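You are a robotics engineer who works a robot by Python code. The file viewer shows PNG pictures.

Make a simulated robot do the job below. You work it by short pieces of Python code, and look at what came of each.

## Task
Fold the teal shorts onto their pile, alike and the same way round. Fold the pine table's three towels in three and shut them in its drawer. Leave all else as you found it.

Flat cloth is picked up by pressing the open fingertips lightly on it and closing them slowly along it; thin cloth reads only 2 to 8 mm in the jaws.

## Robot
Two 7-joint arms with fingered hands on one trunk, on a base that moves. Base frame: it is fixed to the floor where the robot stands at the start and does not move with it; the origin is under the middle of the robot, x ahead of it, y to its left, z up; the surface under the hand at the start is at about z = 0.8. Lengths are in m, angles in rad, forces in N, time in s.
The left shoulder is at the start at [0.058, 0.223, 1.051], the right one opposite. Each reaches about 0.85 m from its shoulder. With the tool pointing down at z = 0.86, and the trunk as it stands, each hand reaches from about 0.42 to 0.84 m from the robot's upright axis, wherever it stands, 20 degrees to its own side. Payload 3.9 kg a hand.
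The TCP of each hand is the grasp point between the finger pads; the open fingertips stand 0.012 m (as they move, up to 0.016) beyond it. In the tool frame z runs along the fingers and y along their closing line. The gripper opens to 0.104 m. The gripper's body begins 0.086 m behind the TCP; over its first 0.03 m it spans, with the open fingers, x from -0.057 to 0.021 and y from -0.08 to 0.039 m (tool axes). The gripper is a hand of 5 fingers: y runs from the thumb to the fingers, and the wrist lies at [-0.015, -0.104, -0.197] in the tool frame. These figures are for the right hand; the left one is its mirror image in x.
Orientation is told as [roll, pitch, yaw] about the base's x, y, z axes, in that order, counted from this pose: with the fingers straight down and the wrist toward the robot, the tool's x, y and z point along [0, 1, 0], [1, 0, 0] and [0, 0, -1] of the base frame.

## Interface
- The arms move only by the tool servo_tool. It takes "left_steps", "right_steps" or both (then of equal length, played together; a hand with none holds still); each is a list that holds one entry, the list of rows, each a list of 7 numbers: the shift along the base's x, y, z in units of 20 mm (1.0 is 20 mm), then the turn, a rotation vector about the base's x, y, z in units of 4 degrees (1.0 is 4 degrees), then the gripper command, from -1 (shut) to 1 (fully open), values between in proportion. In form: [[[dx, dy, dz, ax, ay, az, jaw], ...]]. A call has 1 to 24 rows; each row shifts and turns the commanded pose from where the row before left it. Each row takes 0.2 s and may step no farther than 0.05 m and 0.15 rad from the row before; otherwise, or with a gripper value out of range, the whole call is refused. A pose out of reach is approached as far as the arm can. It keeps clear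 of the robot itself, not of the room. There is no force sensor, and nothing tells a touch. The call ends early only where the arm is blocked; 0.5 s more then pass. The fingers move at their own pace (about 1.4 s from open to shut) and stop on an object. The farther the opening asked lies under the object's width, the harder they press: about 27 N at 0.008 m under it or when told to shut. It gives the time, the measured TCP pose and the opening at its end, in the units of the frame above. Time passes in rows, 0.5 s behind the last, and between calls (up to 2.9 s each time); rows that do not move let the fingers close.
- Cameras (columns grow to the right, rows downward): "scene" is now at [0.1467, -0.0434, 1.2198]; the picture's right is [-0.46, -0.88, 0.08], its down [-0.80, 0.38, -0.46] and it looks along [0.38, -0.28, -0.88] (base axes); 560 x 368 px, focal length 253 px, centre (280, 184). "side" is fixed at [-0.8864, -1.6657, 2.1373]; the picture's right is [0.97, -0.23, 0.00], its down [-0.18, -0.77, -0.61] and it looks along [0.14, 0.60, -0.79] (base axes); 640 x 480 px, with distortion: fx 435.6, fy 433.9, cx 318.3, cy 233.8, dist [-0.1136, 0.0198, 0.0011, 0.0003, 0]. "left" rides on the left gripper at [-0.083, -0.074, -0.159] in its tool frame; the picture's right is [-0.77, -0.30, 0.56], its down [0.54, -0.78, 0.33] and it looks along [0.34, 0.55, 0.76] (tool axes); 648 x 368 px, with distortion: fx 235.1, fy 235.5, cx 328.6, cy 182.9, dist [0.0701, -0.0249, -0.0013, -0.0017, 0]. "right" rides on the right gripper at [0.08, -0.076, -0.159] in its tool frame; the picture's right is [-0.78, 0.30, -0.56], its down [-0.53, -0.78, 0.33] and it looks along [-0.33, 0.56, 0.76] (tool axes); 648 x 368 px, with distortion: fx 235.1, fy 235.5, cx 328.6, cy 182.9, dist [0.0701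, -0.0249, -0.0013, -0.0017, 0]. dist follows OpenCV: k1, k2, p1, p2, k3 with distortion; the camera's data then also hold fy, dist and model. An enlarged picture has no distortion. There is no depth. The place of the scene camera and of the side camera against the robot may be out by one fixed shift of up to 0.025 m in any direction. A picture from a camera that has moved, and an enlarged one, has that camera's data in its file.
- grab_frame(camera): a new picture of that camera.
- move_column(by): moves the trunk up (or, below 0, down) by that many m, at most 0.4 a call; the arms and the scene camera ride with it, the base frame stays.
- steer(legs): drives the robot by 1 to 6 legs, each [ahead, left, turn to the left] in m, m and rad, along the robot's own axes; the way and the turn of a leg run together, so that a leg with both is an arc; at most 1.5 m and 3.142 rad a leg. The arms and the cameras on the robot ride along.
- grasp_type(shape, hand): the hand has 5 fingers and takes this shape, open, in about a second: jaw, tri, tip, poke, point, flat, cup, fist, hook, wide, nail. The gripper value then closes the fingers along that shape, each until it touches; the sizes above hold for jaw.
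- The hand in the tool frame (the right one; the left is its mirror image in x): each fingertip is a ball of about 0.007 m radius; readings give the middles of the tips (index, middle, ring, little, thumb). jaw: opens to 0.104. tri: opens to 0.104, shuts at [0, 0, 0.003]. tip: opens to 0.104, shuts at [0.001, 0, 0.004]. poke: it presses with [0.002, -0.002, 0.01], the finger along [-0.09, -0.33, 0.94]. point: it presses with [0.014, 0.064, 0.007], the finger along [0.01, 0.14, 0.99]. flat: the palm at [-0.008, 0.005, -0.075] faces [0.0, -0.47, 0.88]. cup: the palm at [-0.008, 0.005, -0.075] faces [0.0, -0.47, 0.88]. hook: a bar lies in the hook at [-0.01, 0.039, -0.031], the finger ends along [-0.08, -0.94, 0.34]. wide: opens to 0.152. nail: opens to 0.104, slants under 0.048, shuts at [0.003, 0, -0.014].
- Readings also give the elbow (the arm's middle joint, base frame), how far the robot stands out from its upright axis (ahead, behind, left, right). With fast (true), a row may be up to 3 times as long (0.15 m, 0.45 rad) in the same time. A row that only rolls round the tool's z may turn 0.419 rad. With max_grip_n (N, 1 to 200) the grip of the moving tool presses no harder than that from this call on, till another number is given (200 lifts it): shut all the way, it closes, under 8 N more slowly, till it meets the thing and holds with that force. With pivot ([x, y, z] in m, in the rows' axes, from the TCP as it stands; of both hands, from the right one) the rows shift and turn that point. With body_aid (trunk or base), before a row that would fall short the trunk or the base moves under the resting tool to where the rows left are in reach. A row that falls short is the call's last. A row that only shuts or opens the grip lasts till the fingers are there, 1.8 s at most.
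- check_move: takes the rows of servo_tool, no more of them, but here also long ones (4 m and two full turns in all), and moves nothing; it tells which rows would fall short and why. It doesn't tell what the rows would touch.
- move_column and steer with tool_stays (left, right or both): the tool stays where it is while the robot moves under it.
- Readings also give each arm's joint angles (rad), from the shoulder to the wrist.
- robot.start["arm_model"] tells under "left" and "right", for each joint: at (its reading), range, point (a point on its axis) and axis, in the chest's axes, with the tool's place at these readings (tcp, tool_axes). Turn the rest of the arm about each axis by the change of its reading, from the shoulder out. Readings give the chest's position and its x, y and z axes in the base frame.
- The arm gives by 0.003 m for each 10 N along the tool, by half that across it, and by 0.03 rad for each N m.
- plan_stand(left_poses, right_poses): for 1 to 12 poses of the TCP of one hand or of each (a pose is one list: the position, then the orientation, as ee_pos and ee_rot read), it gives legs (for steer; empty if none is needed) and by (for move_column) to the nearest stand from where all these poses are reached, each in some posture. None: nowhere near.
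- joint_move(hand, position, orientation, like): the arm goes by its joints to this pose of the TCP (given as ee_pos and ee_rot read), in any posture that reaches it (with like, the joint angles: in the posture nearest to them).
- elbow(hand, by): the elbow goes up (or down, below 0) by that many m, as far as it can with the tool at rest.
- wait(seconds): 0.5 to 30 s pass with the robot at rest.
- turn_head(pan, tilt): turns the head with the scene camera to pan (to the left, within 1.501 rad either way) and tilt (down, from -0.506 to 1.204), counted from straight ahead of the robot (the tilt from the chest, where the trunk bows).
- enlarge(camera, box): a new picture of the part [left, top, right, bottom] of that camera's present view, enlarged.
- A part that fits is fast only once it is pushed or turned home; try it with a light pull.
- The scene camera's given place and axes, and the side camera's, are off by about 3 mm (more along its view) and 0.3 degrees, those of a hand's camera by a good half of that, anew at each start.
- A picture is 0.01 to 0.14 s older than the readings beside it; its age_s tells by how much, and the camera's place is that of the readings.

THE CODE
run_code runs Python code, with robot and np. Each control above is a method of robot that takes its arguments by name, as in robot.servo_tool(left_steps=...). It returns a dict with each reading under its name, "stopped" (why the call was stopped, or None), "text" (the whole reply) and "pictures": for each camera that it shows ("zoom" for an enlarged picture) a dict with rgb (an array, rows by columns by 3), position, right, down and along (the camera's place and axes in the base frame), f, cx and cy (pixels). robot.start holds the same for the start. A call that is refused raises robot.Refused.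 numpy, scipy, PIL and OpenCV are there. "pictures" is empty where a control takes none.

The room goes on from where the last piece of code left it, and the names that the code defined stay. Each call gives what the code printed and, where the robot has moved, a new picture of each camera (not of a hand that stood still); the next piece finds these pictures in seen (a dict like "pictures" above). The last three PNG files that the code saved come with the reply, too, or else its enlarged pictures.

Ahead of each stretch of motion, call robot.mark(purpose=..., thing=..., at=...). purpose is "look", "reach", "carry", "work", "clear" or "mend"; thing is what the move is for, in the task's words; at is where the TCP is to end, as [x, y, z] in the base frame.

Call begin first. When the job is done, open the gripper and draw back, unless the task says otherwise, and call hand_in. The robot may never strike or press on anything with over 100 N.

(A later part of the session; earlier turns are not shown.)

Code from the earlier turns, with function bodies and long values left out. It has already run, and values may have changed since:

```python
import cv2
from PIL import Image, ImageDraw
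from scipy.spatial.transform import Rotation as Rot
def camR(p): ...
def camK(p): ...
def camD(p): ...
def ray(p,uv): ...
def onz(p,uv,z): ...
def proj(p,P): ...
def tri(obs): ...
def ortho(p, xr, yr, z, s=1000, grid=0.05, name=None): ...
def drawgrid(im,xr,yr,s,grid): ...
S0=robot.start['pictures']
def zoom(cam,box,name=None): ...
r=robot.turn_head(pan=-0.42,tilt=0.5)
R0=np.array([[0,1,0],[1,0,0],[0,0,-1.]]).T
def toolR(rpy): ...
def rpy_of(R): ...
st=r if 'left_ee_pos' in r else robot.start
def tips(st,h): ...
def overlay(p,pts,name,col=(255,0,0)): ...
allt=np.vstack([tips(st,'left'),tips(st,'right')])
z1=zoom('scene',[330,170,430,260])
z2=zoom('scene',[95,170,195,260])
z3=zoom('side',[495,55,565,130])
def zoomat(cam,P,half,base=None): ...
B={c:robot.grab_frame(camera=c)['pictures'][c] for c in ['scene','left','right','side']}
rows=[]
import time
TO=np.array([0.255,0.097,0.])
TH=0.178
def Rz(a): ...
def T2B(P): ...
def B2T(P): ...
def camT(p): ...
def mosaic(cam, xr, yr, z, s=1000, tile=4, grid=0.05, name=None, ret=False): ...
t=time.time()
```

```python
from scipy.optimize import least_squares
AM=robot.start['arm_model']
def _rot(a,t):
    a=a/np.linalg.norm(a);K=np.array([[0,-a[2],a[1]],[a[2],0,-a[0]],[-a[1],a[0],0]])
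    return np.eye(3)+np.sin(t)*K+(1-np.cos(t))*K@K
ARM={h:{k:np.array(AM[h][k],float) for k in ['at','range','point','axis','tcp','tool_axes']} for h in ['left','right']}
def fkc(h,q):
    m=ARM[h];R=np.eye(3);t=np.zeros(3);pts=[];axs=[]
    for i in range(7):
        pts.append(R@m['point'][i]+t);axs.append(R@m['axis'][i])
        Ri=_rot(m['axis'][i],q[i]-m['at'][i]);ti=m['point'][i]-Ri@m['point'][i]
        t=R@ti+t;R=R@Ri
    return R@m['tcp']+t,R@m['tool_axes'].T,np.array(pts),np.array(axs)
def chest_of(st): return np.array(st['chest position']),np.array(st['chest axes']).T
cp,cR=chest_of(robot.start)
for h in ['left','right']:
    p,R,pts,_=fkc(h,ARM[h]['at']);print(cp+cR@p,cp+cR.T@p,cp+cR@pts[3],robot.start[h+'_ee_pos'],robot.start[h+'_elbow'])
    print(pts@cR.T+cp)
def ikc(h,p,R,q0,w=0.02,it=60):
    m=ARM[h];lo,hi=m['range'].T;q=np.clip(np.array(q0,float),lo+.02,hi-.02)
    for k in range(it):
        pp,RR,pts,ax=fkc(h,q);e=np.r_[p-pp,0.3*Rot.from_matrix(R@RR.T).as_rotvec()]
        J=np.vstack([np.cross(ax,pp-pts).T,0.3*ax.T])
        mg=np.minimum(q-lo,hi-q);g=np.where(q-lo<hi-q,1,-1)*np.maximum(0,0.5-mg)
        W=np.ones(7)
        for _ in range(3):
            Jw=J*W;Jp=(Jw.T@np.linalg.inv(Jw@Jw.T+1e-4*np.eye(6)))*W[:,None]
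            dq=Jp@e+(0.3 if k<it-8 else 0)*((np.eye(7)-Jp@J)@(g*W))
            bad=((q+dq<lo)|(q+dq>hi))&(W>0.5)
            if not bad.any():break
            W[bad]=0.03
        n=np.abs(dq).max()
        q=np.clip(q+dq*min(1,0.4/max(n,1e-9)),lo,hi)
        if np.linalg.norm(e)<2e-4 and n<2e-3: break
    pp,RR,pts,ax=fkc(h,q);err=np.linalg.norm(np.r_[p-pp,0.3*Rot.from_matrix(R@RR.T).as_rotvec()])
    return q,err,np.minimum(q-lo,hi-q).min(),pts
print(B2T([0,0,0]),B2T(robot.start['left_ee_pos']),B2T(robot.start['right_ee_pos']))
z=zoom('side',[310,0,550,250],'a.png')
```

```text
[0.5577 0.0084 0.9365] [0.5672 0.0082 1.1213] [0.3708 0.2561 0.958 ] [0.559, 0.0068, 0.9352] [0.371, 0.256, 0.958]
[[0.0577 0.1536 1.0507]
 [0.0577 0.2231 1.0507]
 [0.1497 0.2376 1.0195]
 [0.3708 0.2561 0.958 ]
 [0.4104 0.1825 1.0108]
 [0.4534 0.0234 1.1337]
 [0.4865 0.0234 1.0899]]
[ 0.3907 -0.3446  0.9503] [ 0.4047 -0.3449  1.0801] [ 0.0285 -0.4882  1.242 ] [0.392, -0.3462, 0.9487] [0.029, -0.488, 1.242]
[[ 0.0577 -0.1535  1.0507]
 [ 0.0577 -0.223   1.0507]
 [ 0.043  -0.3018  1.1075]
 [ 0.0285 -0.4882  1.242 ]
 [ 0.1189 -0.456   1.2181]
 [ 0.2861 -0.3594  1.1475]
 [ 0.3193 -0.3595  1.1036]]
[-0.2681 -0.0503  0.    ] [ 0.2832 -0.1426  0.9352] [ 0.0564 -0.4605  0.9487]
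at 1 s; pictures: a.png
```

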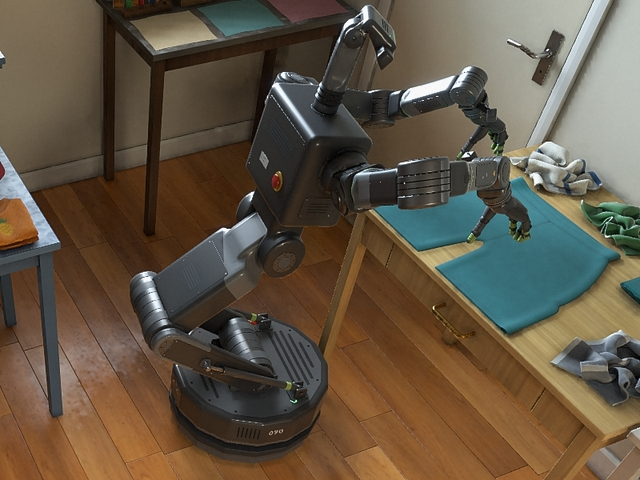

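```python
for h in ['left','right']:
    p,R,pts,ax=fkc(h,np.zeros(7));print(h,p,'\n',R,'\n',pts,'\n',ax)
for uv,y in [((283,255),-0.12),((150,310),-0.1),((300,222),-0.15),((365,160),-0.15),((327,375),0.0),((170,410),0.0)]:
    d=ray(z,uv);o=z['position'];print(uv,o+d*(y-o[1])/d[1])
for uv in [(327,375),(170,395),(250,432),(255,322)]: print(uv,onz(z,uv,0.2))
print(B2T(onz(z,(325,385),0.0)))
```

```text
left [ 0.0045  0.2084 -0.8503] 
 [[ 0.0003  0.7994 -0.6009]
 [ 1.     -0.0012 -0.0011]
 [-0.0017 -0.6009 -0.7994]] 
 [[ 0.0386  0.1553  0.0002]
 [ 0.0386  0.2248  0.0001]
 [ 0.0388  0.2246 -0.0982]
 [ 0.059   0.2242 -0.3275]
 [ 0.0391  0.2241 -0.4243]
 [ 0.0394  0.2237 -0.63  ]
 [ 0.0396  0.2236 -0.6849]] 
 [[-0.0003 -1.      0.0016]
 [ 1.     -0.0003  0.0012]
 [-0.0012  0.0016  1.    ]
 [-0.0003 -1.      0.0016]
 [-0.0011  0.0016  1.0001]
 [-0.0004 -1.      0.0017]
 [-0.0011  0.0016  1.    ]]
right [ 0.0044 -0.2076 -0.8498] 
 [[ 0.0003  0.7995 -0.6007]
 [ 1.     -0.0012 -0.0011]
 [-0.0016 -0.6007 -0.7995]] 
 [[ 0.0385 -0.1518  0.0007]
 [ 0.0385 -0.2213  0.0008]
 [ 0.0386 -0.2214 -0.0975]
 [ 0.059  -0.2218 -0.3269]
 [ 0.0391 -0.2219 -0.4237]
 [ 0.0394 -0.2223 -0.6293]
 [ 0.0396 -0.2224 -0.6843]] 
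 [[-0.0003 -1.      0.0016]
 [-1.      0.0003 -0.0014]
 [ 0.0014 -0.0016 -1.    ]
 [-0.0003 -1.      0.0016]
 [ 0.0015 -0.0016 -1.    ]
 [-0.0004 -1.      0.0016]
 [ 0.0014 -0.0016 -1.    ]]
(283, 255) [-0.0395 -0.12    0.7996]
(150, 310) [-0.3981 -0.1     0.6585]
(300, 222) [-0.029  -0.15    0.9245]
(365, 160) [ 0.105  -0.15    1.0798]
(327, 375) [0.3003 0.     0.1236]
(170, 410) [-0.2728 -0.      0.0844]
(327, 375) [ 0.2553 -0.0632  0.2   ]
(170, 395) [-0.2894 -0.0306  0.2   ]
(250, 432) [-0.0832 -0.2407  0.2   ]
(255, 322) [0.1054 0.239  0.2   ]
[ 0.0824 -0.0559  0.    ]
at 1 s; pictures: none, as the robot has not moved
```

```python
SG={'left':1,'right':-1}
EV=np.array([0.0203,0,-0.3275]);FV=np.array([-0.0197,0,-0.3025])
RT0=np.array([[0,0.7994,-0.6008],[1,0,0],[0,-0.6008,-0.7994]])
def Ry(a): return np.array([[np.cos(a),0,np.sin(a)],[0,1,0],[-np.sin(a),0,np.cos(a)]])
def Rx(a): return np.array([[1,0,0],[0,np.cos(a),-np.sin(a)],[0,np.sin(a),np.cos(a)]])
_q4=np.linspace(0.14,2.513,400);_d=np.array([np.linalg.norm(EV+Ry(-a)@FV) for a in _q4])
SW=np.linspace(-np.pi,np.pi,48,endpoint=False)
def wrist_of(h,p,R): return p+R@np.array([0.015*SG[h],-0.104,-0.197])
def cam_of(h,p,R): return p+R@np.array([-0.082*SG[h],-0.075,-0.159])
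LO,HI=ARM['left']['range'].T
def ik_all(h,p,R):
    # chest frame; returns q (n,7), elbow (n,3), margin (n)
    s=SG[h];S=np.array([0.0386,0.223*s,0]);w=wrist_of(h,p,R)-S;d=np.linalg.norm(w)
    if d>_d[0] or d<_d[-1]: return None
    q4=np.interp(d,_d[::-1],_q4[::-1]);v=EV+Ry(-q4)@FV
    a=np.cross(v,w);R1=Rot.from_rotvec(a/np.linalg.norm(a)*np.arctan2(np.linalg.norm(a),v@w))
    Rs=(Rot.from_rotvec(SW[:,None]*w/d)*R1);M=Rs.as_matrix()
    Rw=Rot.from_matrix(np.einsum('ij,njk->nik',Ry(q4),np.transpose(M,(0,2,1))@(R@RT0.T)))
    import warnings
    with warnings.catch_warnings():
        warnings.simplefilter('ignore');e=Rs.as_euler('YXZ');f=Rw.as_euler('ZYZ')
    wr=lambda x:(x+np.pi)%(2*np.pi)-np.pi
    Q=[];E=[]
    for ee in (e,np.stack([e[:,0]+np.pi,np.pi-e[:,1],e[:,2]+np.pi],1)):
        for ff in (f,np.stack([f[:,0]+np.pi,-f[:,1],f[:,2]+np.pi],1)):
            Q.append(wr(np.stack([-ee[:,0],s*ee[:,1],s*ee[:,2],np.full(len(e),q4),s*ff[:,0],-ff[:,1],s*ff[:,2]],1)));E.append(M@EV+S)
    Q=np.vstack(Q);E=np.vstack(E);mg=np.minimum(Q-LO,HI-Q).min(1)
    return Q,E,mg
for h in ['left','right']:
    p,R,pts,ax=fkc(h,ARM[h]['at']);Q,E,mg=ik_all(h,p,R);i=np.argmin(np.abs(Q-ARM[h]['at']).max(1));print(Q[i],ARM[h]['at'],E[i],pts[3])
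def chestT(X,Y,hd,z=1.057,bow=0.168,fx=0.02):
    return np.array([X,Y,z])+Rz(hd)@np.array([fx,0,0]),Rz(hd)@Ry(bow)
def segpts(a,b,n=6): return a[...,None,:]+(b-a)[...,None,:]*np.linspace(0,1,n)[:,None]
def body_clear(P):
    c=np.array([-0.01,0,-0.06]);hs=np.array([0.11,0.14,0.16])
    d=np.linalg.norm(np.maximum(np.abs(P-c)-hs,0),axis=-1)
    return np.minimum(d,np.linalg.norm(P-np.array([0.05,0,0.2]),axis=-1)-0.08)
def armopts(h,p,R,ch):
    cp,cR=ch;pc=cR.T@(p-cp);Rc=cR.T@R;o=ik_all(h,pc,Rc)
    if o is None: return None
    Q,E,mg=o;w=wrist_of(h,pc,Rc);S=np.array([0.0386,0.223*SG[h],0])
    fa=segpts(E,np.tile(w,(len(E),1)));ua=segpts(np.tile(S,(len(E),1)),E)[:,2:]
    cl=np.minimum(body_clear(fa).min(1),body_clear(ua).min(1))-0.05
    cl=np.minimum(cl,min(body_clear(segpts(w,pc)).min()-0.05,body_clear(cam_of(h,pc,Rc))-0.04))
    Ew=E@cR.T+cp;tc=np.where(Ew[:,0]>-0.08,Ew[:,2]-0.8-0.07,1)
    sc=np.minimum(np.minimum(mg,5*cl),5*tc);k=sc>0.0
    if not k.any(): return None
    pts=np.concatenate([ua,fa,np.tile(np.vstack([segpts(w,pc,4),cam_of(h,pc,Rc)]),(len(E),1,1))],1)
    return Q[k],Ew[k],sc[k],pts[k]
def pairscore(pl,Rl,pr,Rr,ch,ret=False):
    a=armopts('left',pl,Rl,ch)
    if a is None: return -1
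    b=armopts('right',pr,Rr,ch)
    if b is None: return -1
    ia=np.argsort(-a[2])[:8];ib=np.argsort(-b[2])[:8]
    D=np.linalg.norm(a[3][ia][:,None,:,None]-b[3][ib][None,:,None,:],axis=-1).min((2,3))-0.1
    S=np.minimum(np.minimum(a[2][ia][:,None],b[2][ib][None]),5*D);i,j=np.unravel_index(S.argmax(),S.shape)
    return (S.max(),a[0][ia[i]],b[0][ib[j]],a[1][ia[i]],b[1][ib[j]],D[i,j]) if ret else S.max()
def TR(yaw,roll=0,pitch=0): # degrees, in the table frame
    return toolR(np.radians([roll,pitch,yaw]))
def arcpt(P,a,Yc=-0.333): r=P[1]-Yc;return np.array([P[0],Yc+r*np.cos(a),0.812+r*np.sin(a)*0.9])
W0=np.array([0.46,-0.155]);H0=np.array([0.045,-0.045])
import itertools
t=time.time();res={}
for ph,angs in (('start',[0,0.9]),('end',[np.pi,np.pi-0.9])):
  out=[]
  for asg in 'AB':
    for z in (1.057,1.2):
      for hd in (-50,-30,-10,10,30):
        for Y in np.arange(0.2,-0.8,-0.1):
          for X in (-0.27,-0.2):
            if X>-0.25 and Y>-0.25: continue
            ch=chestT(X,Y,np.radians(hd),z);best={}
            for h,P in (('left',W0 if asg=='A' else H0),('right',H0 if asg=='A' else W0)):
                bb=(-1,None)
                for yw in (-90,-60,60,90):
                    s=9
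                    for a in angs:
                        o=armopts(h,arcpt(P,a),TR(yw),ch);s=min(s,-1 if o is None else o[2].max())
                        if s<0:break
                    if s>bb[0]:bb=(s,yw)
                best[h]=bb
                if bb[0]<0:break
            s=min(v[0] for v in best.values())
            if s>0: out.append((round(s,2),asg,z,hd,X,round(Y,2),best['left'][1],best['right'][1]))
  out.sort(reverse=True);res[ph]=out;print(ph,len(out));[print(o) for o in out[:25]]
print(time.time()-t)
```

```text
[ 1.3891  0.134  -0.8461  1.6801  0.5458 -1.9456  0.9453] [ 1.4115  0.1477 -0.8798  1.6787  0.5786 -1.931   0.9755] [ 0.3623  0.2517 -0.0458] [ 0.3629  0.2576 -0.0388]
[ 0.4305  2.1728 -0.19    2.3423  1.5979 -0.7497  0.8207] [ 0.4198  2.2113 -0.2093  2.3415  1.612  -0.7016  0.8149] [-0.0194 -0.4951  0.174 ] [-0.0224 -0.4862  0.1849]
start 40
(np.float64(0.48), 'B', 1.2, 30, -0.27, np.float64(-0.3), -90, 60)
(np.float64(0.48), 'B', 1.057, 30, -0.2, np.float64(-0.4), -90, 60)
(np.float64(0.44), 'B', 1.057, 30, -0.27, np.float64(-0.3), -90, 60)
(np.float64(0.4), 'B', 1.2, 30, -0.2, np.float64(-0.4), -90, 60)
(np.float64(0.39), 'B', 1.057, 30, -0.2, np.float64(-0.3), -90, 60)
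(np.float64(0.39), 'B', 1.057, 30, -0.27, np.float64(-0.4), -60, 60)
(np.float64(0.37), 'A', 1.2, -30, -0.27, np.float64(0.0), -60, 60)
(np.float64(0.36), 'B', 1.2, 10, -0.27, np.float64(-0.1), -90, 60)
(np.float64(0.36), 'A', 1.057, -30, -0.27, np.float64(0.0), -60, 90)
(np.float64(0.35), 'B', 1.2, 30, -0.27, np.float64(-0.2), -90, 60)
(np.float64(0.33), 'A', 1.057, -50, -0.27, np.float64(0.1), -60, 60)
(np.float64(0.32), 'B', 1.2, 30, -0.2, np.float64(-0.3), -90, 60)
(np.float64(0.31), 'A', 1.2, -50, -0.27, np.float64(0.1), -60, 60)
(np.float64(0.29), 'B', 1.057, 30, -0.2, np.float64(-0.5), -60, 60)
(np.float64(0.29), 'B', 1.057, 10, -0.27, np.float64(-0.2), -90, 60)
(np.float64(0.28), 'B', 1.057, 30, -0.27, np.float64(-0.2), -90, 60)
(np.float64(0.23), 'B', 1.2, 10, -0.27, np.float64(0.0), -90, 60)
(np.float64(0.22), 'A', 1.2, -10, -0.27, np.float64(-0.2), -60, 90)
(np.float64(0.21), 'B', 1.2, 30, -0.27, np.float64(-0.1), -90, 60)
(np.float64(0.21), 'A', 1.057, -30, -0.27, np.float64(-0.1), -60, 90)
(np.float64(0.2), 'A', 1.2, -30, -0.27, np.float64(-0.1), -60, 90)
(np.float64(0.2), 'A', 1.2, -50, -0.27, np.float64(0.0), -60, 60)
(np.float64(0.19), 'B', 1.057, 10, -0.27, np.float64(0.0), -90, 60)
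(np.float64(0.19), 'A', 1.057, -50, -0.27, np.float64(0.0), -60, 60)
(np.float64(0.17), 'B', 1.2, 10, -0.2, np.float64(-0.3), 90, 60)
end 63
(np.float64(0.5), 'A', 1.057, -30, -0.2, np.float64(-0.3), -60, 90)
(np.float64(0.46), 'A', 1.2, -50, -0.2, np.float64(-0.3), -60, 60)
(np.float64(0.46), 'A', 1.057, -30, -0.27, np.float64(-0.3), -60, 60)
(np.float64(0.44), 'A', 1.2, -30, -0.27, np.float64(-0.4), -60, 90)
(np.float64(0.43), 'A', 1.2, -50, -0.27, np.float64(-0.2), -60, 60)
(np.float64(0.4), 'A', 1.057, -30, -0.27, np.float64(-0.4), -60, 90)
(np.float64(0.4), 'A', 1.057, -50, -0.27, np.float64(-0.2), -60, 60)
(np.float64(0.39), 'A', 1.2, -50, -0.27, np.float64(-0.3), -60, 60)
(np.float64(0.37), 'A', 1.057, -50, -0.2, np.float64(-0.3), -60, 90)
(np.float64(0.36), 'B', 1.2, 30, -0.27, np.float64(-0.7), -60, 60)
(np.float64(0.36), 'A', 1.2, -30, -0.2, np.float64(-0.3), -60, 90)
(np.float64(0.36), 'A', 1.2, -30, -0.27, np.float64(-0.3), -60, 90)
(np.float64(0.34), 'B', 1.2, 30, -0.2, np.float64(-0.7), -90, 60)
(np.float64(0.34), 'A', 1.2, -10, -0.27, np.float64(-0.6), -60, 90)
(np.float64(0.34), 'A', 1.057, -50, -0.27, np.float64(-0.3), -60, 60)
(np.float64(0.33), 'B', 1.057, 30, -0.2, np.float64(-0.7), -90, 60)
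(np.float64(0.33), 'B', 1.057, 30, -0.27, np.float64(-0.7), -90, 60)
(np.float64(0.31), 'A', 1.2, -30, -0.2, np.float64(-0.4), -60, 90)
(np.float64(0.31), 'A', 1.2, -30, -0.27, np.float64(-0.5), -60, 90)
(np.float64(0.31), 'A', 1.2, -50, -0.2, np.float64(-0.4), -90, 90)
(np.float64(0.29), 'A', 1.2, -50, -0.27, np.float64(-0.4), -60, 60)
(np.float64(0.27), 'B', 1.2, 30, -0.27, np.float64(-0.6), -60, 60)
(np.float64(0.26), 'B', 1.057, 30, -0.27, np.float64(-0.6), -90, 60)
(np.float64(0.25), 'A', 1.057, -30, -0.2, np.float64(-0.4), -60, 90)
(np.float64(0.24), 'A', 1.057, -50, -0.27, np.float64(-0.4), -60, 60)
4.4012157917022705
at 1 s; pictures: none, as the robot has not moved
```

```python
from scipy.interpolate import PchipInterpolator
from scipy.spatial.transform import Slerp
ST=dict(r)
CMD={}
def upd(res):
    global ST
    if 'left_ee_pos' in res: ST=res
    return res
def poseT(h,st=None):
    st=st or ST
    return B2T(st[h+'_ee_pos']),Rz(-TH)@toolR(st[h+'_ee_rot'])
def baseT(st=None):
    x,y,a=(st or ST)['robot x, y, heading'];p=B2T([x,y,0]);return p[0],p[1],a-TH
def chestnow():
    cp,cR=chest_of(ST);return B2T(cp),Rz(-TH)@cR
def sync(*hs):
    for h in hs or ('left','right'):
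        p,R=poseT(h);CMD[h]=[p,R,CMD[h][2] if h in CMD else 0.104]
def tipsT(h): return B2T(tips(ST,h))
def show():
    for h in ('left','right'):
        p,R=poseT(h);print(h,p.round(4),np.degrees(rpy_of(R)).round(1),'w',ST[h+'_gripper_width'],'err',(p-CMD[h][0]).round(4),'q',ST[h+'_joint angles'],'elb',B2T(ST[h+'_elbow']).round(2))
    X,Y,a=baseT();print('base',round(X,3),round(Y,3),round(np.degrees(a),1),'chest',B2T(ST['chest position']).round(3),'bow',round(-ST['chest axes'][0][2],3),'t',ST['time_s'],'stopped',ST['stopped'])
def mark(purpose,thing,at): robot.mark(purpose=purpose,thing=thing,at=[round(float(v),3) for v in T2B(at)])
def build(L=None,R=None,v=0.035,w=0.12,n=None):
    # waypoints (pos, rot or None, opening or None) in the table frame; equal counts for both hands
    W={h:x for h,x in (('left',L),('right',R)) if x}
    K=len(next(iter(W.values())));P={};Rr={};G={}
    for h,x in W.items():
        p,r_,g=CMD[h];P[h]=[p];Rr[h]=[r_];G[h]=[g]
        for wp in x:
            wp=list(wp)+[None]*(3-len(wp))
            P[h].append(np.array(wp[0],float) if wp[0] is not None else P[h][-1]);Rr[h].append(wp[1] if wp[1] is not None else Rr[h][-1]);G[h].append(wp[2] if wp[2] is not None else G[h][-1])
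    vs=np.broadcast_to(v,K);d=[]
    for k in range(K):
        m=0.3
        for h in W:
            m=max(m,np.linalg.norm(P[h][k+1]-P[h][k])/vs[k],Rot.from_matrix(Rr[h][k+1]@Rr[h][k].T).magnitude()/w,abs(G[h][k+1]-G[h][k])/0.016)
        d.append(m)
    tk=np.r_[0,np.cumsum(d)];N=n or int(np.ceil(tk[-1]))
    while True:
        ts=np.linspace(0,tk[-1],N+1);out={};ok=True
        for h in W:
            pp=PchipInterpolator(tk,np.array(P[h]))(ts);rr=Slerp(tk,Rot.from_matrix(np.array(Rr[h])))(np.clip(ts,0,tk[-1]));gg=np.interp(ts,tk,G[h])
            if np.linalg.norm(np.diff(pp,axis=0),axis=1).max()>0.0485 or (rr[1:]*rr[:-1].inv()).magnitude().max()>0.146: ok=False
            out[h]=(pp,rr.as_matrix(),gg)
        if ok: return out
        N+=1
def rows_of(tr):
    rows={}
    for h,(pp,rr,gg) in tr.items():
        dp=np.diff(pp,axis=0)@Rz(TH).T/0.02
        dr=(Rot.from_matrix(rr[1:])*Rot.from_matrix(rr[:-1]).inv()).as_rotvec()@Rz(TH).T/np.radians(4)
        g=np.clip(gg[1:]/0.052-1,-1,1)
        # no opening steps under 3 mm
        last=np.clip(gg[0]/0.052-1,-1,1);g2=g.copy()
        for i in range(len(g)):
            if g[i]!=g[-1] and (abs(g[i]-last)<0.065 or abs(g[i]-g[-1])<0.065): g2[i]=last
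            last=g2[i]
        rows[h]=np.c_[dp,dr,g2]
    return rows
def check(tr):
    rows=rows_of(tr);N=len(next(iter(rows.values())));k=int(np.ceil(N/24))
    a={}
    for h,(pp,rr,gg) in tr.items():
        idx=np.unique(np.r_[np.arange(0,N+1,k),N]);a[h]=(pp[idx],rr[idx],gg[idx])
    res=robot.check_move(**{h+'_steps':[x.round(5).tolist()] for h,x in rows_of(a).items()})
    print('check:',res['text']);return res
def play(tr,quiet=False,**kw):
    rows=rows_of(tr);N=len(next(iter(rows.values())));k=int(np.ceil(N/24));cuts=np.linspace(0,N,k+1).round().astype(int)
    for a,b in zip(cuts[:-1],cuts[1:]):
        res=upd(robot.servo_tool(**{h+'_steps':[x[a:b].round(5).tolist()] for h,x in rows.items()},**kw))
        for h,(pp,rr,gg) in tr.items(): CMD[h]=[pp[b],rr[b],gg[b]]
        if res['stopped']:
            print('STOPPED',res['stopped'],'\n',res['text'][:400]);show();sync(*tr.keys());return False
    if not quiet: show()
    return True
def go(L=None,R=None,v=0.035,w=0.12,n=None,quiet=False,**kw): return play(build(L,R,v,w,n),quiet,**kw)
def drive(X,Y,hd,**kw):
    x,y,a=baseT();d=Rz(-a)@np.array([X-x,Y-y,0]);da=np.radians(hd)-a
    if abs(da)>1e-3:  # a leg with a turn is an arc
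        A=np.array([[np.sin(da),np.cos(da)-1],[1-np.cos(da),np.sin(da)]])/da;d[:2]=np.linalg.solve(A,d[:2])
    res=upd(robot.steer(legs=[[float(d[0]),float(d[1]),float(da)]],**kw));sync();show();return res
sync()
ch=chestT(-0.275,-0.03,np.radians(-30))
for a in (0,0.45,0.9):
    print(a,pairscore(arcpt(W0,a),TR(-70),arcpt(H0,a),TR(80),ch,True))
ch=chestT(-0.275,-0.30,np.radians(-30))
for a in (np.pi-0.9,np.pi-0.45,np.pi):
    print(a,pairscore(arcpt(W0,a),TR(-70),arcpt(H0,a),TR(90),ch,True))
mark('reach','teal shorts',[0.452,-0.155,0.81])
drive(-0.275,-0.03,-30);
```

```text
0 (np.float64(0.3256187676943032), array([ 1.6708,  0.6337, -1.5816,  0.908 ,  1.8741, -0.9205, -0.5403]), array([ 1.5678,  0.1285, -1.5513,  1.9237,  1.5046, -0.9884, -0.1565]), array([0.214 , 0.1502, 1.0316]), array([-0.0677, -0.4324,  0.9952]), np.float64(0.1640078712873245))
0.45 (np.float64(0.34931207082262855), array([ 1.728 ,  0.5811, -1.4255,  0.8644,  1.7539, -1.086 , -0.4768]), array([ 1.8478,  0.2052, -1.4442,  1.9324,  1.8479, -1.0378, -0.2062]), array([0.2149, 0.1328, 1.0504]), array([-0.0804, -0.4541,  1.0884]), np.float64(0.14392281868839346))
0.9 (np.float64(0.41826605966247943), array([ 1.8244,  0.381 , -1.3897,  0.6096,  1.7417, -1.1846, -0.506 ]), array([ 2.1116,  0.4133, -1.476 ,  1.8522,  2.2566, -1.122 , -0.4852]), array([0.2069, 0.0685, 1.0808]), array([-0.1449, -0.4931,  1.1645]), np.float64(0.15667833974128573))
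2.241592653589793 (np.float64(0.502587979793024), array([ 1.8341,  0.5547, -1.4453,  0.8133,  1.7902, -1.1715, -0.472 ]), array([ 1.9546,  0.5379, -1.3381,  1.7363,  2.2881, -1.4231, -0.7983]), array([ 0.2134, -0.1451,  1.0806]), array([-0.166 , -0.7946,  1.1175]), np.float64(0.2403550216556166))
2.691592653589793 (np.float64(0.4560425956078113), array([ 1.7684,  0.4128, -1.5176,  0.6689,  1.8366, -1.0556, -0.5132]), array([ 1.84  ,  0.7143, -1.4857,  1.7338,  2.2352, -1.3902, -1.0777]), array([ 0.2099, -0.1922,  1.0607]), array([-0.2114, -0.8243,  1.0786]), np.float64(0.2577491843018792))
3.141592653589793 (np.float64(0.4235166549676373), array([ 1.6499,  0.3333, -1.4906,  0.5585,  1.8233, -0.9652, -0.5884]), array([ 1.6234,  0.7566, -1.5401,  1.6962,  2.0894, -1.2944, -1.2531]), array([ 0.2036, -0.2172,  1.0241]), array([-0.2243, -0.8293,  1.0221]), np.float64(0.27168020243661184))
left [ 0.2119 -0.3025  0.9352] [  0.1   0.2 -30.1] w 0.1036 err [0. 0. 0.] q [1.412, 0.147, -0.88, 1.679, 0.579, -1.932, 0.976] elb [0.18 0.01 0.96]
right [-0.1101 -0.5231  0.9489] [  0.1   0.1 -30.2] w 0.1036 err [0. 0. 0.] q [0.422, 2.211, -0.209, 2.342, 1.616, -0.703, 0.813] elb [-0.5  -0.46  1.24]
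base -0.274 -0.026 -30.3 chest [-0.258 -0.039  1.057] bow 0.168 t 3.1 stopped None
at 3 s; pictures: scene, right, left, side
```

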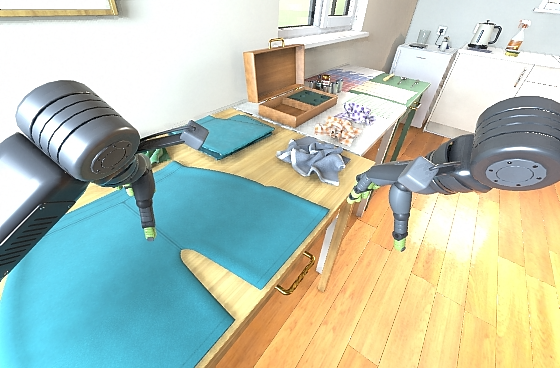

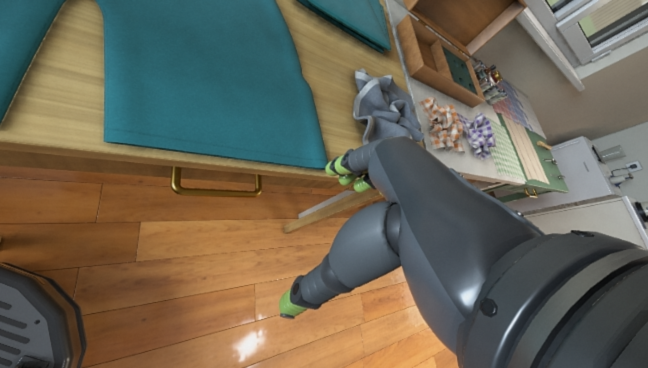

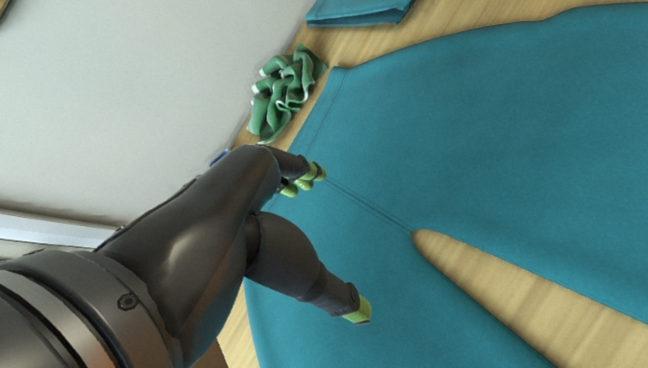

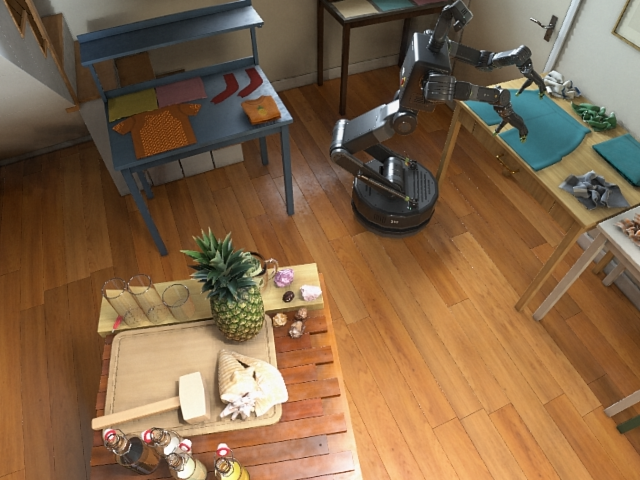

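```python
S2=dict(seen)
tr=build(L=[([0.36,-0.20,0.93],TR(-55),0.07),([0.452,-0.149,0.86],TR(-75),0.048)],
         R=[([0.04,-0.25,0.95],TR(40),0.07),([0.045,-0.040,0.86],TR(85),0.048)])
print(len(tr['left'][0]));c=check(tr);print(c.keys())
```

```text
18
check: right hand would fall short: row 13, 14, 15, 16, 17 (row 13: joint 1, 2 at its end (1 is at the shoulder); short by 0.019 m and 0.07 rad; another posture of the arm reaches the last pose; with body_aid the robot looks for a place from which the rows are in reach)
left fingertips at the last pose, as now bent (base frame): [[0.745, -0.024, 0.859], [0.761, -0.017, 0.858], [0.777, -0.011, 0.862], [0.789, -0.002, 0.881], [0.701, 0.085, 0.859]]
right fingertips at the last pose, as now bent (base frame): [[0.295, 0.124, 0.858], [0.312, 0.126, 0.857], [0.328, 0.128, 0.861], [0.344, 0.127, 0.88], [0.311, 0.008, 0.859]]
dict_keys(['stopped', 'text', 'right hand would fall short', 'left fingertips at the last pose, as now bent (base frame)', 'right fingertips at the last pose, as now bent (base frame)', 'pictures'])
at 3 s; pictures: scene, side
```

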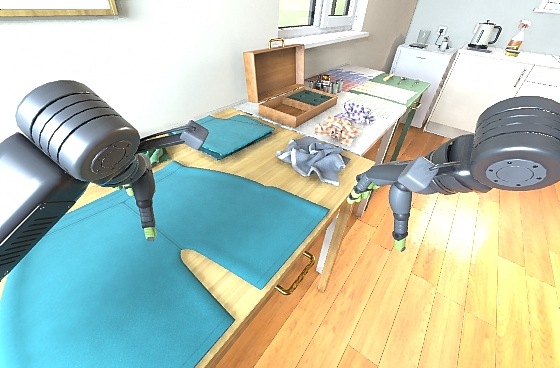

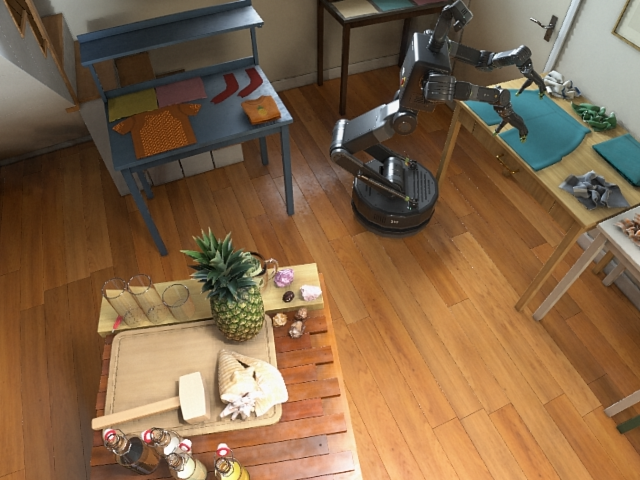

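```python
def fkT(h,q,ch=None):
    cp,cR=ch or chestnow();p,R,pts,_=fkc(h,q);return cp+cR@p,cR@R,pts@cR.T+cp
def bestq(h,p,R,ch=None,near=None):
    o=armopts(h,np.array(p,float),R,ch or chestnow())
    if o is None: return None
    s=o[2] if near is None else np.minimum(o[2],0.3)-0.1*np.abs(o[0]-near).sum(1)
    return o[0][s.argmax()]
qg=bestq('right',[0.045,-0.04,0.885],TR(85));print(qg)
q0=np.array(ST['right_joint angles'])
for s in np.linspace(0,1,9):
    p,R,pts=fkT('right',q0+(qg-q0)*s);print(round(s,2),p,pts[3],pts[5],np.degrees(rpy_of(R)).round())
```

```text
[ 1.7221  0.0952 -1.4546  1.8829  1.7432 -1.0592 -0.2549]
0.0 [-0.1102 -0.521   0.9508] [-0.4956 -0.4632  1.2419] [-0.2081 -0.4815  1.1481] [  0.  -0. -30.]
0.12 [-0.0963 -0.52    0.9306] [-0.5163 -0.4999  1.1622] [-0.2167 -0.5142  1.1191] [ 10.  -2. -27.]
0.25 [-0.0625 -0.495   0.9078] [-0.501  -0.5312  1.0825] [-0.198  -0.5298  1.0824] [ 19.  -3. -20.]
0.38 [-0.0154 -0.4454  0.8931] [-0.4522 -0.5541  1.0154] [-0.1529 -0.5234  1.0514] [26. -6. -9.]
0.5 [ 0.0324 -0.3734  0.8912] [-0.3776 -0.5647  0.971 ] [-0.0908 -0.4914  1.036 ] [ 28. -11.   5.]
0.62 [ 0.0672 -0.2856  0.8987] [-0.2885 -0.559   0.9546] [-0.0265 -0.4325  1.039 ] [ 25. -14.  23.]
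0.75 [ 0.0802 -0.1921  0.9064] [-0.1979 -0.5342  0.9662] [ 0.025  -0.3493  1.0556] [ 18. -15.  44.]
0.88 [ 0.0707 -0.1058  0.9039] [-0.1181 -0.4887  1.0005] [ 0.0523 -0.2494  1.0746] [  8. -11.  65.]
1.0 [ 0.0462 -0.0393  0.8851] [-0.0588 -0.4238  1.048 ] [ 0.0519 -0.1439  1.0827] [-0.  0. 85.]
at 3 s; pictures: none, as the robot has not moved
```

```python
def jmove(h,p,R,like=None):
    a=dict(hand=h,position=[float(v) for v in T2B(p)],orientation=[float(v) for v in rpy_of(Rz(TH)@R)])
    if like is not None: a['like']=[float(v) for v in like]
    res=upd(robot.joint_move(**a));CMD[h]=[np.array(p,float),R,CMD[h][2]]
    if res['stopped']: sync(h)
    show();return res
def look(P):
    X,Y,a=baseT();cp,cR=chestnow();d=np.array(P,float)-(cp+cR@np.array([0.1,0,0.2]));dl=cR.T@d
    pan=np.arctan2(d[1],d[0])-a;tilt=np.arctan2(-d[2],np.hypot(d[0],d[1]))-0.16*np.cos(pan)
    upd(robot.turn_head(pan=float(np.clip(pan,-1.5,1.5)),tilt=float(np.clip(tilt,-0.5,1.2))))
look([0.2,-0.2,0.8])
mark('reach','teal shorts, left waist corner',[0.452,-0.149,0.86])
go(L=[([0.36,-0.20,0.93],TR(-55),0.07),([0.452,-0.149,0.86],TR(-75),0.048)])
mark('reach','teal shorts, left hem corner',[0.045,-0.04,0.875])
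jmove('right',[0.045,-0.04,0.875],TR(85),qg)
print(ST['left_fingertips'])
```

```text
left [ 0.4523 -0.1479  0.861 ] [ -0.2  -0.1 -74.9] w 0.0477 err [0.0003 0.0011 0.001 ] q [1.393, 0.52, -0.663, 0.948, 1.232, -1.389, -0.592] elb [0.21 0.13 0.97]
right [-0.1096 -0.5228  0.949 ] [ -0.    0.1 -30.2] w 0.1036 err [0.0005 0.0003 0.0001] q [0.426, 2.211, -0.213, 2.342, 1.618, -0.703, 0.808] elb [-0.5  -0.46  1.24]
base -0.274 -0.026 -30.3 chest [-0.257 -0.038  1.056] bow 0.169 t 7.7 stopped None
left [ 0.4528 -0.1468  0.8612] [ -0.2  -0.1 -74.9] w 0.0477 err [0.0008 0.0022 0.0012] q [1.391, 0.524, -0.663, 0.958, 1.232, -1.391, -0.586] elb [0.21 0.13 0.97]
right [ 0.0452 -0.0396  0.8748] [ 0.2 -0.1 85. ] w 0.1036 err [ 0.0002  0.0004 -0.0002] q [1.674, 0.101, -1.44, 1.901, 1.698, -1.077, -0.244] elb [-0.06 -0.43  1.03]
base -0.274 -0.026 -30.3 chest [-0.255 -0.037  1.057] bow 0.169 t 12.9 stopped None
[[-0.0065, 0.0312, 0.0036], [0.0113, 0.0306, 0.0045], [0.0264, 0.0329, 0.0004], [0.0417, 0.0343, -0.0119], [-0.0007, -0.0318, 0.0034]]
at 13 s; pictures: scene, right, left, side
```

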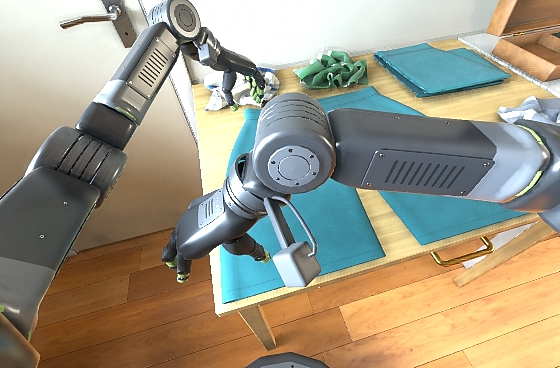

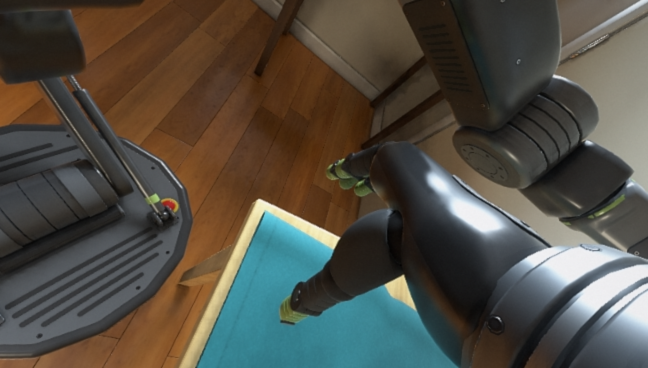

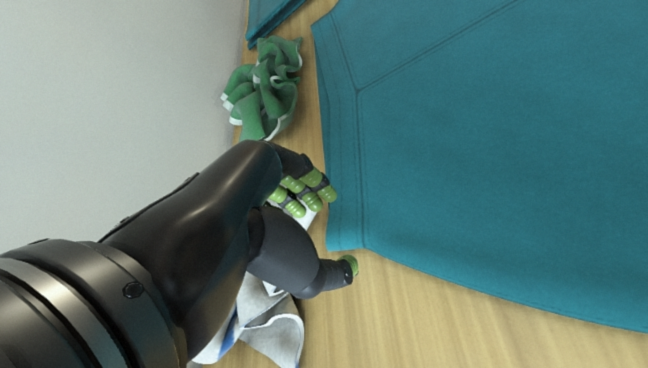

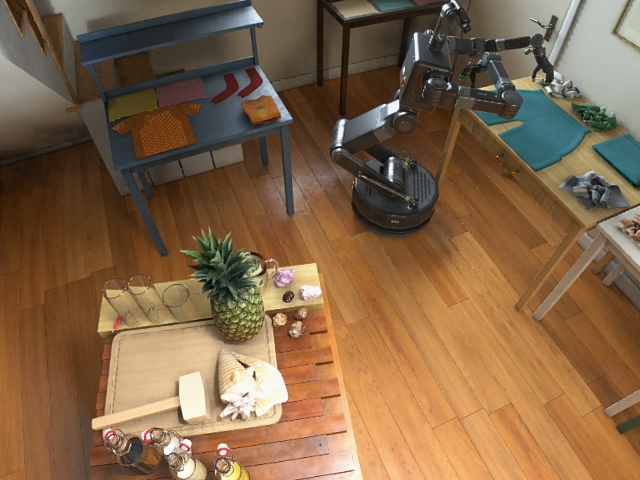

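```python
S3=dict(seen)
def triT(obs): return tri([(camT(p),uv) for p,uv in obs])
print('junction',triT([(S0['left'],(436,80)),(S3['left'],(357,91)),(S0['right'],(253,20))]))
print('crotch',triT([(S0['left'],(632,196)),(S2['left'],(413,232)),(S0['right'],(203,115))]))
print('hem corner',triT([(S0['right'],(159,269)),(S2['right'],(104,141))]))
print('hem left',triT([(S3['right'],(265,210)),(S3['scene'],(223,304)),(S0['scene'],(141,278))]))
print('table corner',triT([(S3['right'],(256,199)),(S3['scene'],(217,317)),(S0['scene'],(137,292))]))
def topview(cam,c,half,z,s,name=None,grid=0.01,tile=2,marks=None):
    xr=(c[0]-half,c[0]+half);yr=(c[1]-half,c[1]+half)
    im=mosaic(cam,xr,yr,z,s=s,tile=tile,grid=grid)
    for m in (marks if marks is not None else []):
        cv2.circle(im,(int((yr[1]-m[1])*s),int((xr[1]-m[0])*s)),int(0.007*s),(255,255,0),1,cv2.LINE_AA)
    if name: Image.fromarray(im).save(name)
    return im
a=topview('left',(0.45,-0.15),0.08,0.803,3500,marks=tipsT('left'),grid=0.02)
b=topview('right',(0.05,-0.05),0.08,0.803,3500,marks=tipsT('right'),grid=0.02)
Image.fromarray(np.hstack([a,b])).save('a.png')
```

```text
junction (array([ 0.4295, -0.3337,  0.8055]), [array([-1.1,  0. ]), array([1.7, 0.3]), array([ 1.1, -0. ])])
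crotch (array([ 0.2036, -0.3351,  0.7998]), [array([ 1.1, -0.4]), array([-1.3,  0.7]), array([0.5, 0.9])])
hem corner (array([ 0.0137, -0.3678,  0.8024]), [array([ 0., -0.]), array([-0. ,  0.1])])
hem left (array([ 0.0142, -0.0132,  0.8067]), [array([ 4.4, -0.8]), array([0.7, 0.9]), array([1.7, 0.6])])
table corner (array([0.0046, 0.0029, 0.7872]), [array([ 4.3, -1.8]), array([0.2, 0.1]), array([3.3, 0.4])])
at 13 s; pictures: a.png
```

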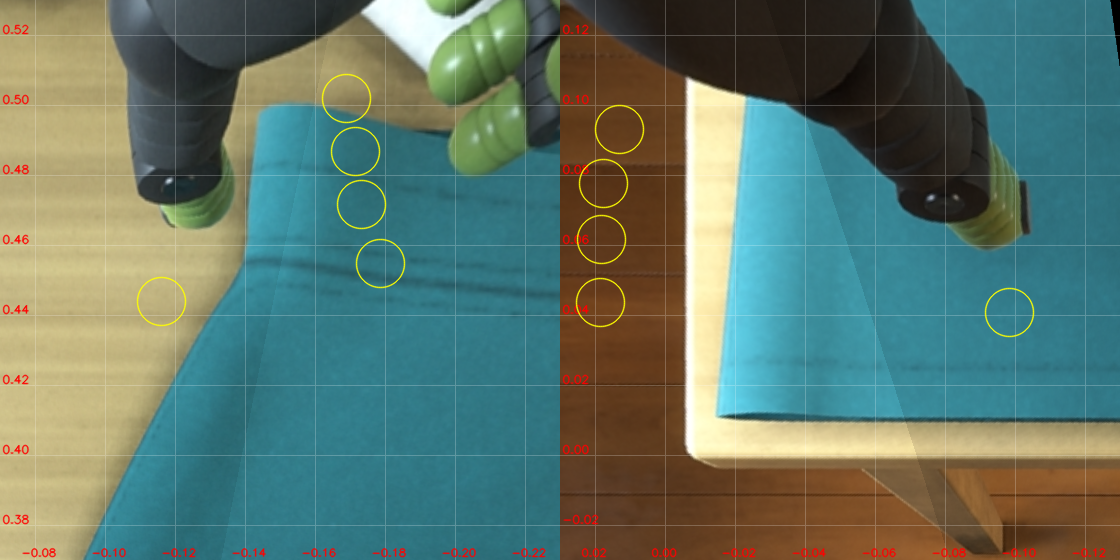

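```python
mark('reach','teal shorts, left side seam',[0.452,-0.151,0.808])
go(L=[([0.452,-0.151,0.825],TR(-78),0.04),([0.452,-0.151,0.808],)],
   R=[([0.042,-0.037,0.828],TR(87),0.04),([0.042,-0.037,0.808],)],v=[0.015,0.007])
print(tipsT('left'));print(tipsT('right'))
zoom('left',[270,150,410,300],'a.png');zoom('right',[200,130,400,330],'b.png');
```

```text
left [ 0.4528 -0.1492  0.8132] [ -0.2  -0.7 -77.9] w 0.04 err [0.0008 0.0018 0.0052] q [1.323, 0.501, -0.651, 0.894, 1.25, -1.325, -0.71] elb [0.2  0.12 0.95]
right [ 0.0415 -0.0376  0.8123] [ 0.1  0.3 87. ] w 0.0406 err [-0.0005 -0.0006  0.0043] q [1.562, 0.098, -1.539, 1.885, 1.593, -1.023, -0.311] elb [-0.06 -0.42  0.99]
base -0.274 -0.026 -30.3 chest [-0.257 -0.037  1.057] bow 0.168 t 14.8 stopped None
[[ 0.4527 -0.1768  0.8091]
 [ 0.4703 -0.1734  0.8096]
 [ 0.4854 -0.1706  0.8134]
 [ 0.5005 -0.1698  0.8255]
 [ 0.4466 -0.1217  0.8102]]
[[ 0.0372 -0.012   0.8082]
 [ 0.0532 -0.0124  0.8077]
 [ 0.0702 -0.0133  0.8126]
 [ 0.0862 -0.0127  0.8245]
 [ 0.0407 -0.067   0.8102]]
at 15 s; pictures: scene, right, left, side, a.png, b.png
```

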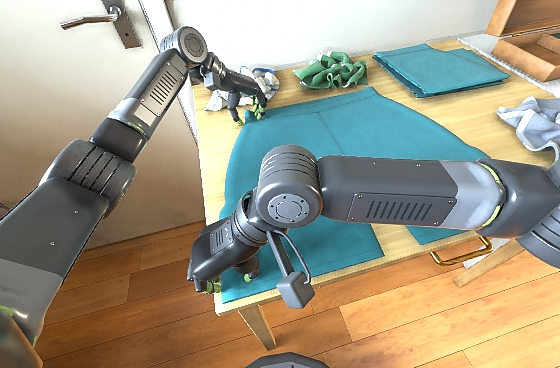

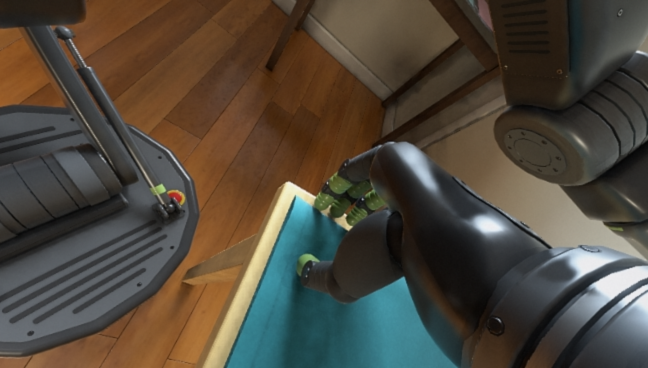

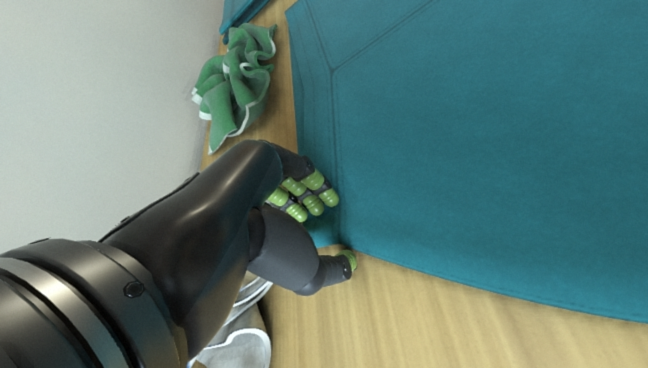

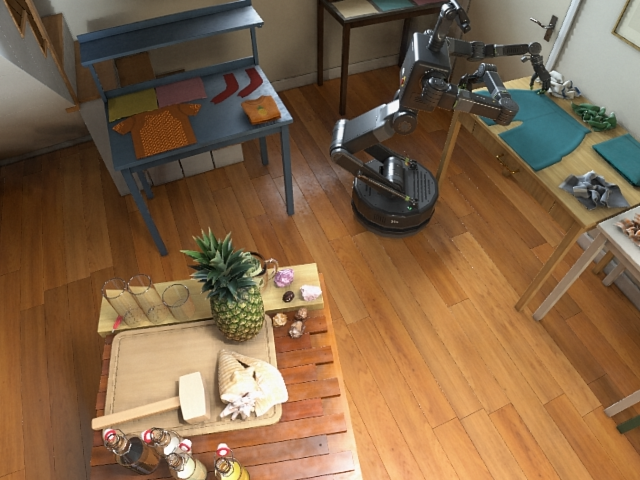

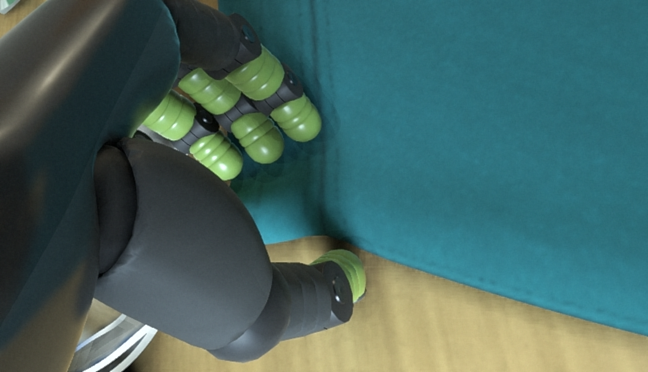

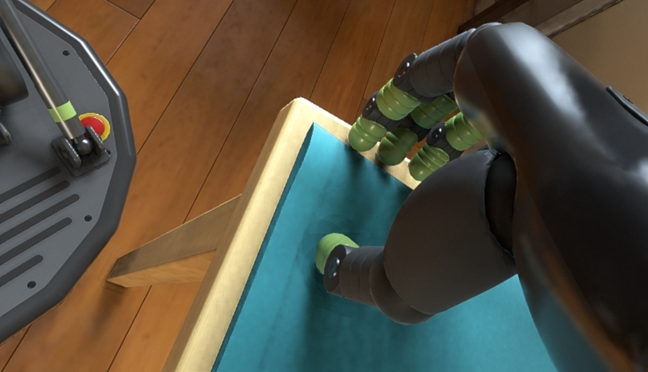

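```python
mark('reach','teal shorts, left side seam',[0.455,-0.165,0.81])
go(L=[([0.455,-0.165,0.810],None,0.0)],R=[([0.042,-0.051,0.810],None,0.0)],n=8,quiet=True)
go(L=[(None,)],R=[(None,)],n=2)
zoom('left',[270,150,410,300],'a.png');zoom('right',[230,130,430,300],'b.png');
```

```text
left [ 0.4553 -0.1641  0.8136] [ -0.2  -0.4 -77.9] w 0.0 err [0.0003 0.0009 0.0036] q [1.354, 0.457, -0.661, 0.833, 1.232, -1.314, -0.721] elb [0.2  0.11 0.95]
right [ 0.0419 -0.0501  0.8133] [ 0.1 -0.3 87. ] w 0.0018 err [-0.0001  0.0009  0.0033] q [1.555, 0.138, -1.529, 1.901, 1.613, -1.026, -0.346] elb [-0.07 -0.43  0.99]
base -0.274 -0.026 -30.3 chest [-0.256 -0.037  1.057] bow 0.168 t 17.9 stopped None
at 18 s; pictures: scene, right, left, side, a.png, b.png
```

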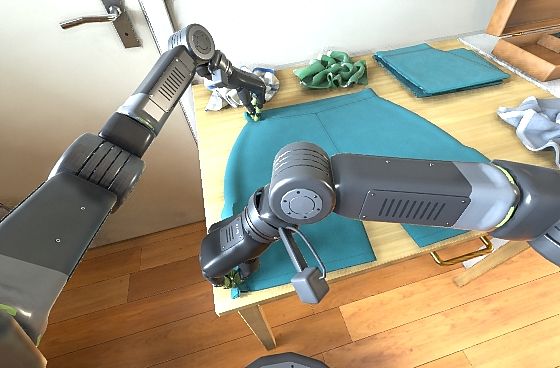

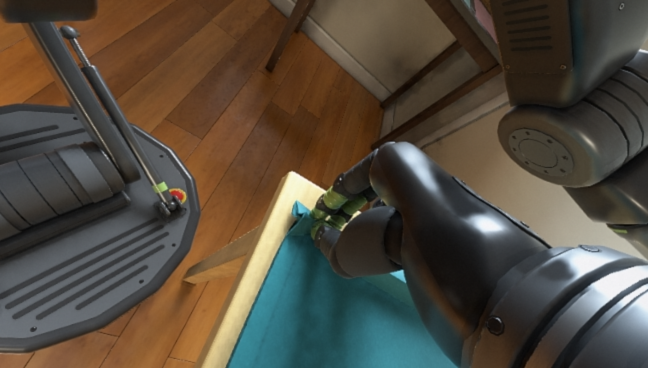

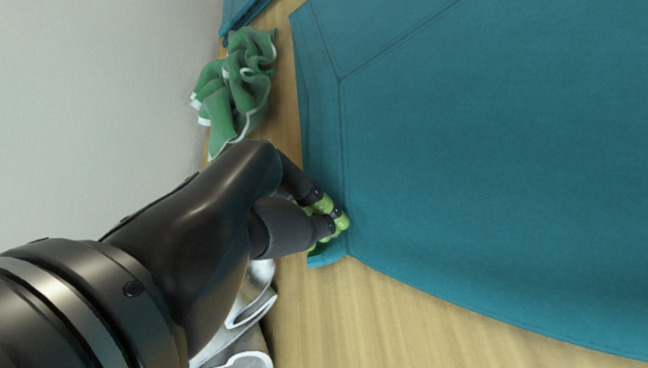

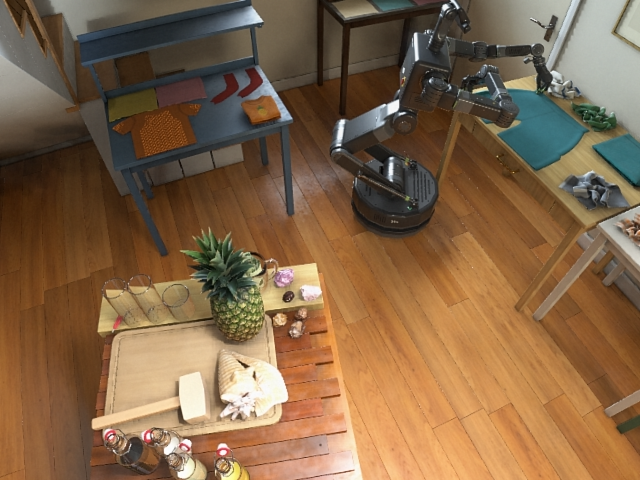

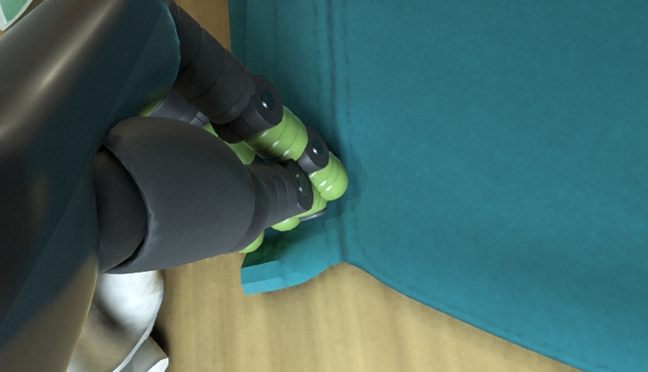

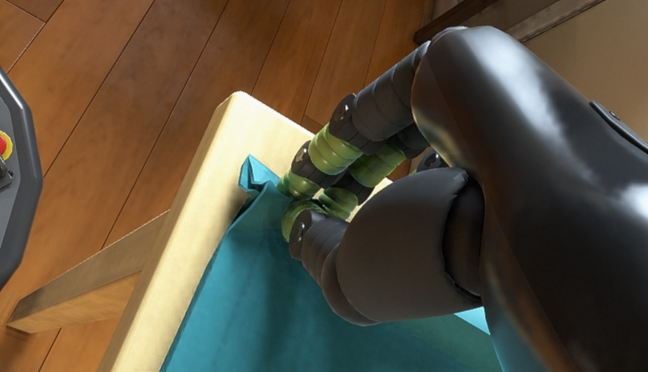

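```python
def zat(cam,P,half,name=None):
    z=zoomat(cam,T2B(P),half)
    if name: Image.fromarray(z['rgb']).save(name)
    return z
zat('left',[0.455,-0.165,0.81],54,'a.png');zat('scene',[0.455,-0.165,0.81],45,'b.png');zat('side',[0.455,-0.165,0.81],30,'c.png')
print(ST['left_fingertips'],ST['right_fingertips'])
```

```text
[[-0.0072, 0.0016, 0.0033], [0.012, 0.0006, 0.0039], [0.0269, -0.0009, 0.0005], [0.0423, 0.0024, -0.0114], [0.0022, 0.0011, 0.0023]] [[0.006, 0.0096, 0.0051], [-0.0107, 0.008, 0.0039], [-0.0275, 0.0033, 0.001], [-0.0436, 0.0047, -0.0122], [-0.0001, -0.0005, -0.0007]]
at 18 s; pictures: a.png, b.png, c.png
```

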